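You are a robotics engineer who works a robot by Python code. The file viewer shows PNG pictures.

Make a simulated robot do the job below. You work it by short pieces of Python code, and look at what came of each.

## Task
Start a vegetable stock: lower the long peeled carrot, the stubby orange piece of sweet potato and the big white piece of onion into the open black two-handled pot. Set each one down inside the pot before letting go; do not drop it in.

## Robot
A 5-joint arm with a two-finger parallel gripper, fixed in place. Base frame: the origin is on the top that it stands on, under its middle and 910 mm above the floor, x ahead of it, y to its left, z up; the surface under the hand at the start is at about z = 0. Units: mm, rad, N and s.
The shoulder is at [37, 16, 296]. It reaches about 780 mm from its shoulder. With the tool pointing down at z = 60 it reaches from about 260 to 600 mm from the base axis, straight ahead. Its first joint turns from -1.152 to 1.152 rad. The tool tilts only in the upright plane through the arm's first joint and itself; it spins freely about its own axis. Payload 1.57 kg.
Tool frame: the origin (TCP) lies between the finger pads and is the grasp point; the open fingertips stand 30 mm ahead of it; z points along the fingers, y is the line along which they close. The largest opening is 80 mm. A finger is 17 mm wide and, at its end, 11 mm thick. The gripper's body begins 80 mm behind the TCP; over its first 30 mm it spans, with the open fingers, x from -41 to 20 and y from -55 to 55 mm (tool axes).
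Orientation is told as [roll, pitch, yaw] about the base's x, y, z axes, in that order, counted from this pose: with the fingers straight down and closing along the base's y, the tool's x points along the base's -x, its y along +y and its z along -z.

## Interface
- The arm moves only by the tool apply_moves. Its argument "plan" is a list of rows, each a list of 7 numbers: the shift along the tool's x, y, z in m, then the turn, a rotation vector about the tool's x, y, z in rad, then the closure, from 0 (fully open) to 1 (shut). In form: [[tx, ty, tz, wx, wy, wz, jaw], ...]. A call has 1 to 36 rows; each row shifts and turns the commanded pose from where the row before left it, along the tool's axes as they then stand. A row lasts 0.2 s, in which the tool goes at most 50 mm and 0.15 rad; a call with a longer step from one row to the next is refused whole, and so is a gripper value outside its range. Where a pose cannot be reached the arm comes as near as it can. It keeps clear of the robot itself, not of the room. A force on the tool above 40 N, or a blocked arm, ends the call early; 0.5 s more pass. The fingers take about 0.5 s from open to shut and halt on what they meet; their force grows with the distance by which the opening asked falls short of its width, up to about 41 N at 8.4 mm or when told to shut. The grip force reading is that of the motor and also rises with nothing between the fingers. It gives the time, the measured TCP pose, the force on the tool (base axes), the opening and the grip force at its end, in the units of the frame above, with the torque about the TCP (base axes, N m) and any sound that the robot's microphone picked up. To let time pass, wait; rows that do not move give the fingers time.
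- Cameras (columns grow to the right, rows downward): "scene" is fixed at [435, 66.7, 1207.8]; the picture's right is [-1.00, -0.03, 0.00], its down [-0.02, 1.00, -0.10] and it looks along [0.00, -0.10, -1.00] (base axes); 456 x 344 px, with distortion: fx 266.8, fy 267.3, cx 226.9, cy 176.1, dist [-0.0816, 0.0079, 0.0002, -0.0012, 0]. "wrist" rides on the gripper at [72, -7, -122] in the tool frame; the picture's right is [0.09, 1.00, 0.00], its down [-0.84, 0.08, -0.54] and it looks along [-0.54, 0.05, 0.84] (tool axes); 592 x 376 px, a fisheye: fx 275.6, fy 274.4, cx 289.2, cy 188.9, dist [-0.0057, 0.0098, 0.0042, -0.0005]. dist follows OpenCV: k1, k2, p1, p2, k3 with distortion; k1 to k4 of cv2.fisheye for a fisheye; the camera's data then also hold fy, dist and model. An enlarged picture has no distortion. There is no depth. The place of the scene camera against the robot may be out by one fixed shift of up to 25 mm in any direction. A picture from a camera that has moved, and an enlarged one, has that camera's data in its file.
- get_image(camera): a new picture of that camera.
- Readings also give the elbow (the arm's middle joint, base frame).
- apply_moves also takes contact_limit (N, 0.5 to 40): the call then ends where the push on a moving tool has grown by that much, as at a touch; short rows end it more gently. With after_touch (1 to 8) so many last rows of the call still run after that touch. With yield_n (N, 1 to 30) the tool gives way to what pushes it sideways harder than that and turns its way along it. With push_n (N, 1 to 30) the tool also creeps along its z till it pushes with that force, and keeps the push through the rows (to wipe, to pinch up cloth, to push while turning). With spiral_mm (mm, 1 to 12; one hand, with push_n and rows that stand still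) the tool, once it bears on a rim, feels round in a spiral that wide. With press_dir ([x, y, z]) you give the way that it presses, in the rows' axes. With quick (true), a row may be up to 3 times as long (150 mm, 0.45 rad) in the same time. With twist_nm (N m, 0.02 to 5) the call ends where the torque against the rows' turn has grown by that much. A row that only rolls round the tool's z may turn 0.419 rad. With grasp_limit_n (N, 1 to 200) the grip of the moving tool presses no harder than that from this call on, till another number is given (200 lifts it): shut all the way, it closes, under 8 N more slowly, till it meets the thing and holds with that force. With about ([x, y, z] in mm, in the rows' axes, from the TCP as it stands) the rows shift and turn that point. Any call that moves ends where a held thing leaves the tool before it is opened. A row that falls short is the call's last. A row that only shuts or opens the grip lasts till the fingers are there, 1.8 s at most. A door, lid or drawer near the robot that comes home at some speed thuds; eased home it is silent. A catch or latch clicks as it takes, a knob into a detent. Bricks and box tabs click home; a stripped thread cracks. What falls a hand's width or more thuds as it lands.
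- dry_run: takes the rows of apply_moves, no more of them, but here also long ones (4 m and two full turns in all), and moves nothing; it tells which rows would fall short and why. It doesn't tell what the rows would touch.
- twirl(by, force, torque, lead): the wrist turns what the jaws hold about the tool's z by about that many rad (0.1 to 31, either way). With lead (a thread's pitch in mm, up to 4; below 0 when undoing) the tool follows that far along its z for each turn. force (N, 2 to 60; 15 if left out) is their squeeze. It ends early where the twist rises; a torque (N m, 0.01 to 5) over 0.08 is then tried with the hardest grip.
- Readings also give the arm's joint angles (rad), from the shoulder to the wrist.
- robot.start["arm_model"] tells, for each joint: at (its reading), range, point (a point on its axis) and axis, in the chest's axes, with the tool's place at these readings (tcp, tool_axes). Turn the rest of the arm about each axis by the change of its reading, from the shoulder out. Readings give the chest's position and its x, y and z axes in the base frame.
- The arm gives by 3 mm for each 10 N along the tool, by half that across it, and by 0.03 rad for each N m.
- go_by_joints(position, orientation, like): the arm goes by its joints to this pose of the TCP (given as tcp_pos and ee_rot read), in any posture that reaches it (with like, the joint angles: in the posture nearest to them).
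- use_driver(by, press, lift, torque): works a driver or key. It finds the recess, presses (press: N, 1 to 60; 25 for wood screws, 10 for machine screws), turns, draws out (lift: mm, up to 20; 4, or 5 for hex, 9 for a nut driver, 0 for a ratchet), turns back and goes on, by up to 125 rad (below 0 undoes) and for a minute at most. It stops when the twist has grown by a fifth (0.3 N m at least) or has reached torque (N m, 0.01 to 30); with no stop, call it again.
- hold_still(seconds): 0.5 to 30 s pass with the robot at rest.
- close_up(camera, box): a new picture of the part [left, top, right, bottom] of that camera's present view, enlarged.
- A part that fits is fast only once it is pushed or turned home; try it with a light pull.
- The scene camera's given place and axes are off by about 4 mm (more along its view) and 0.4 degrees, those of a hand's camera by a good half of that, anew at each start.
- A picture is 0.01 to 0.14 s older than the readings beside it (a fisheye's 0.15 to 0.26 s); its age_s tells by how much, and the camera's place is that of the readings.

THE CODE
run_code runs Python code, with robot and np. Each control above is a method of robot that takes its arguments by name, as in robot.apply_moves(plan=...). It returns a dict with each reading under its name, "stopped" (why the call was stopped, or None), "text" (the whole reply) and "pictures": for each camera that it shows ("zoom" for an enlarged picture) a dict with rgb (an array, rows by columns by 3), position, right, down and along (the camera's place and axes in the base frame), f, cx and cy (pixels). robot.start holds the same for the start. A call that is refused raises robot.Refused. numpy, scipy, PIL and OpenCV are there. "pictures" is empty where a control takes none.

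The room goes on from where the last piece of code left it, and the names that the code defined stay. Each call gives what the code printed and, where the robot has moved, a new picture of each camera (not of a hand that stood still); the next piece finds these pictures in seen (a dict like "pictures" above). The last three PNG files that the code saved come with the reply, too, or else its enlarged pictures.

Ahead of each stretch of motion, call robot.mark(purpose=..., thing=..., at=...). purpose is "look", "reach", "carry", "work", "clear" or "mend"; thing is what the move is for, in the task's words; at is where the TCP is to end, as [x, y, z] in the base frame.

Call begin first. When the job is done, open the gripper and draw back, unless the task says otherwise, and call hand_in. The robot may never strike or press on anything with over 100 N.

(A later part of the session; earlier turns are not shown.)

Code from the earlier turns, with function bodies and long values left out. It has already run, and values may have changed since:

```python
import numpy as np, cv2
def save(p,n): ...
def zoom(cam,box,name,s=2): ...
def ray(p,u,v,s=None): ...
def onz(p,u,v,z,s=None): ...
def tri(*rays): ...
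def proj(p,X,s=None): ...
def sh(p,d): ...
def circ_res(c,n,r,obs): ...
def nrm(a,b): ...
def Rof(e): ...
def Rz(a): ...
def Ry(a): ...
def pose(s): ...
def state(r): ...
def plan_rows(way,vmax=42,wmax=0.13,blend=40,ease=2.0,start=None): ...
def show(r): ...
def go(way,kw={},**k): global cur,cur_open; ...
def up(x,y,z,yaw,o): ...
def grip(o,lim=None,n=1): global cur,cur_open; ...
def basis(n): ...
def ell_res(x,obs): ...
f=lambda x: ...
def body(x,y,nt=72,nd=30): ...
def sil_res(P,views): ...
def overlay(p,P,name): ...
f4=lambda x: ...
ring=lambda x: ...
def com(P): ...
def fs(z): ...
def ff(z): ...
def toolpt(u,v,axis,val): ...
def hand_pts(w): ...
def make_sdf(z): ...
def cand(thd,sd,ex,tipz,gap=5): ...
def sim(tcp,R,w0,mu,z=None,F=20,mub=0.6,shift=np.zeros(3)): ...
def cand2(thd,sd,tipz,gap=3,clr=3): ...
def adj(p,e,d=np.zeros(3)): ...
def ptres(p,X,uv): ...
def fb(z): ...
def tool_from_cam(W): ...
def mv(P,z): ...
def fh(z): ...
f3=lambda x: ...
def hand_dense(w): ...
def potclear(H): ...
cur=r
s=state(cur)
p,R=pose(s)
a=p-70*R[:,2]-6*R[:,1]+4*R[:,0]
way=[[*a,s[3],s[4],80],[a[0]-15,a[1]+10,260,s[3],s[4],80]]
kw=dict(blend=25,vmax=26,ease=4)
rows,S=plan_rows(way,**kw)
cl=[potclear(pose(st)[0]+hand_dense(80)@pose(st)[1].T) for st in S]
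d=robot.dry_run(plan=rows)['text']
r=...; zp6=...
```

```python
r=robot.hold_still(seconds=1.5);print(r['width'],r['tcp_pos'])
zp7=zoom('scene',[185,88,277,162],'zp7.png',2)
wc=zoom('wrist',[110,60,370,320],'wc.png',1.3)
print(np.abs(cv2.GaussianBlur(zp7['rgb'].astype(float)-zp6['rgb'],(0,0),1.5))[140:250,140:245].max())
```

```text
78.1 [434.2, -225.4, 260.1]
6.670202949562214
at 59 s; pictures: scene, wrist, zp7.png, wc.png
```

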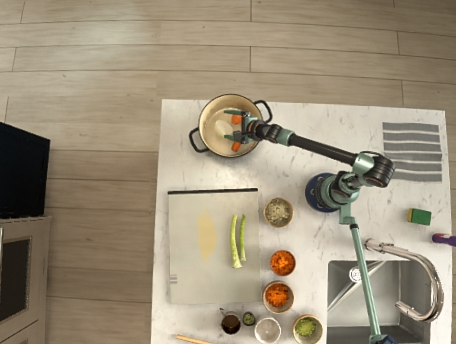

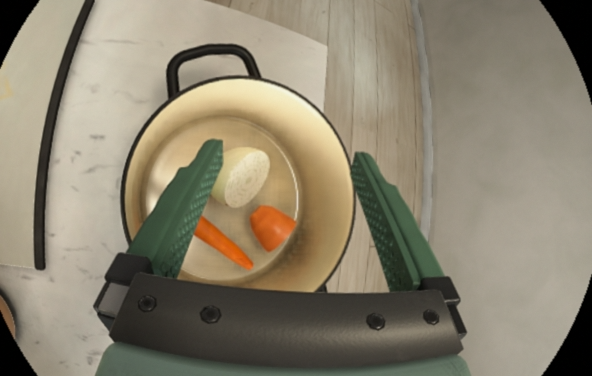

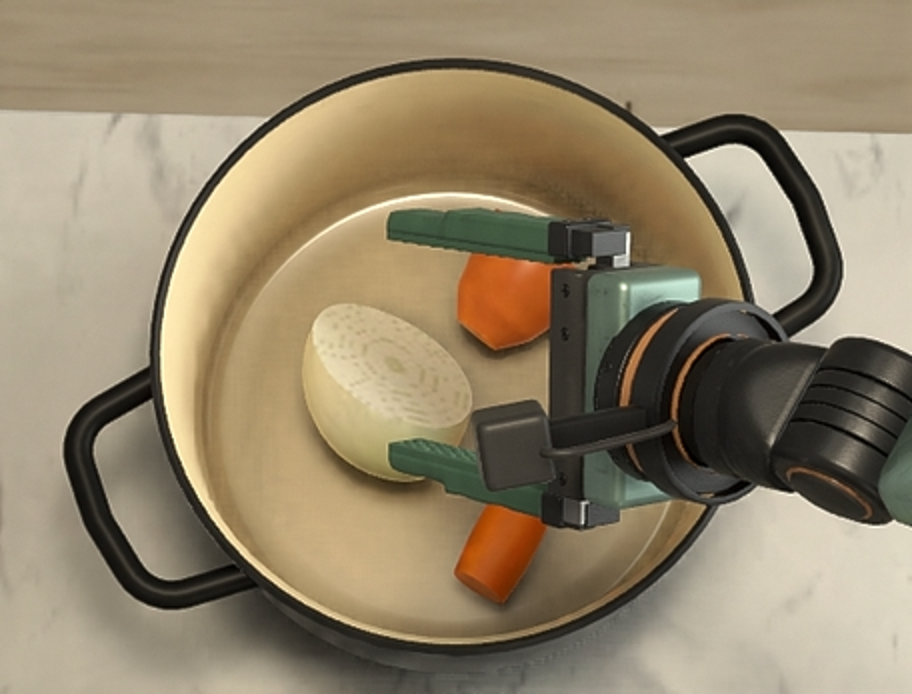

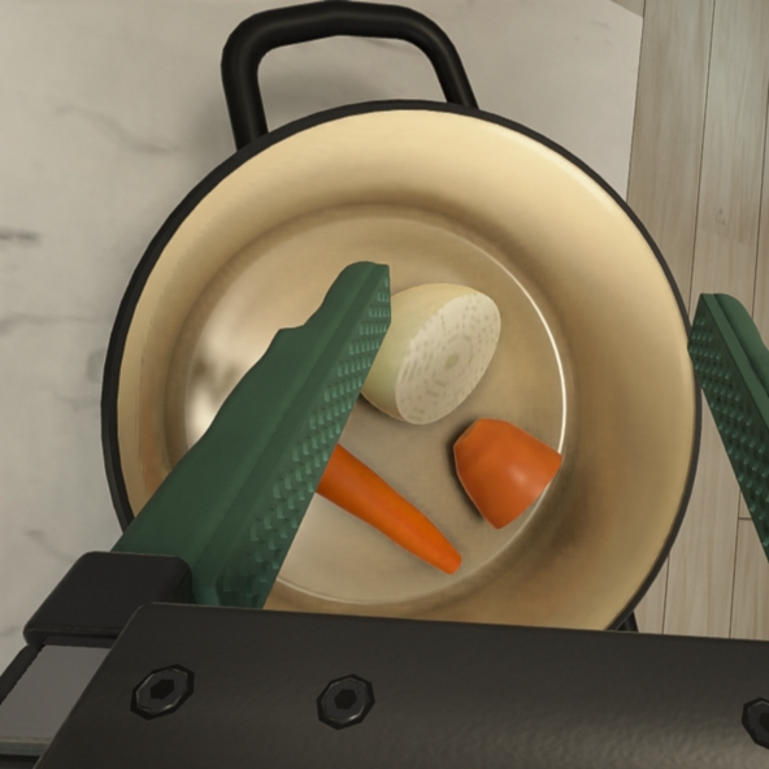

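Request:
hand_in()

```text
Handed in.
```

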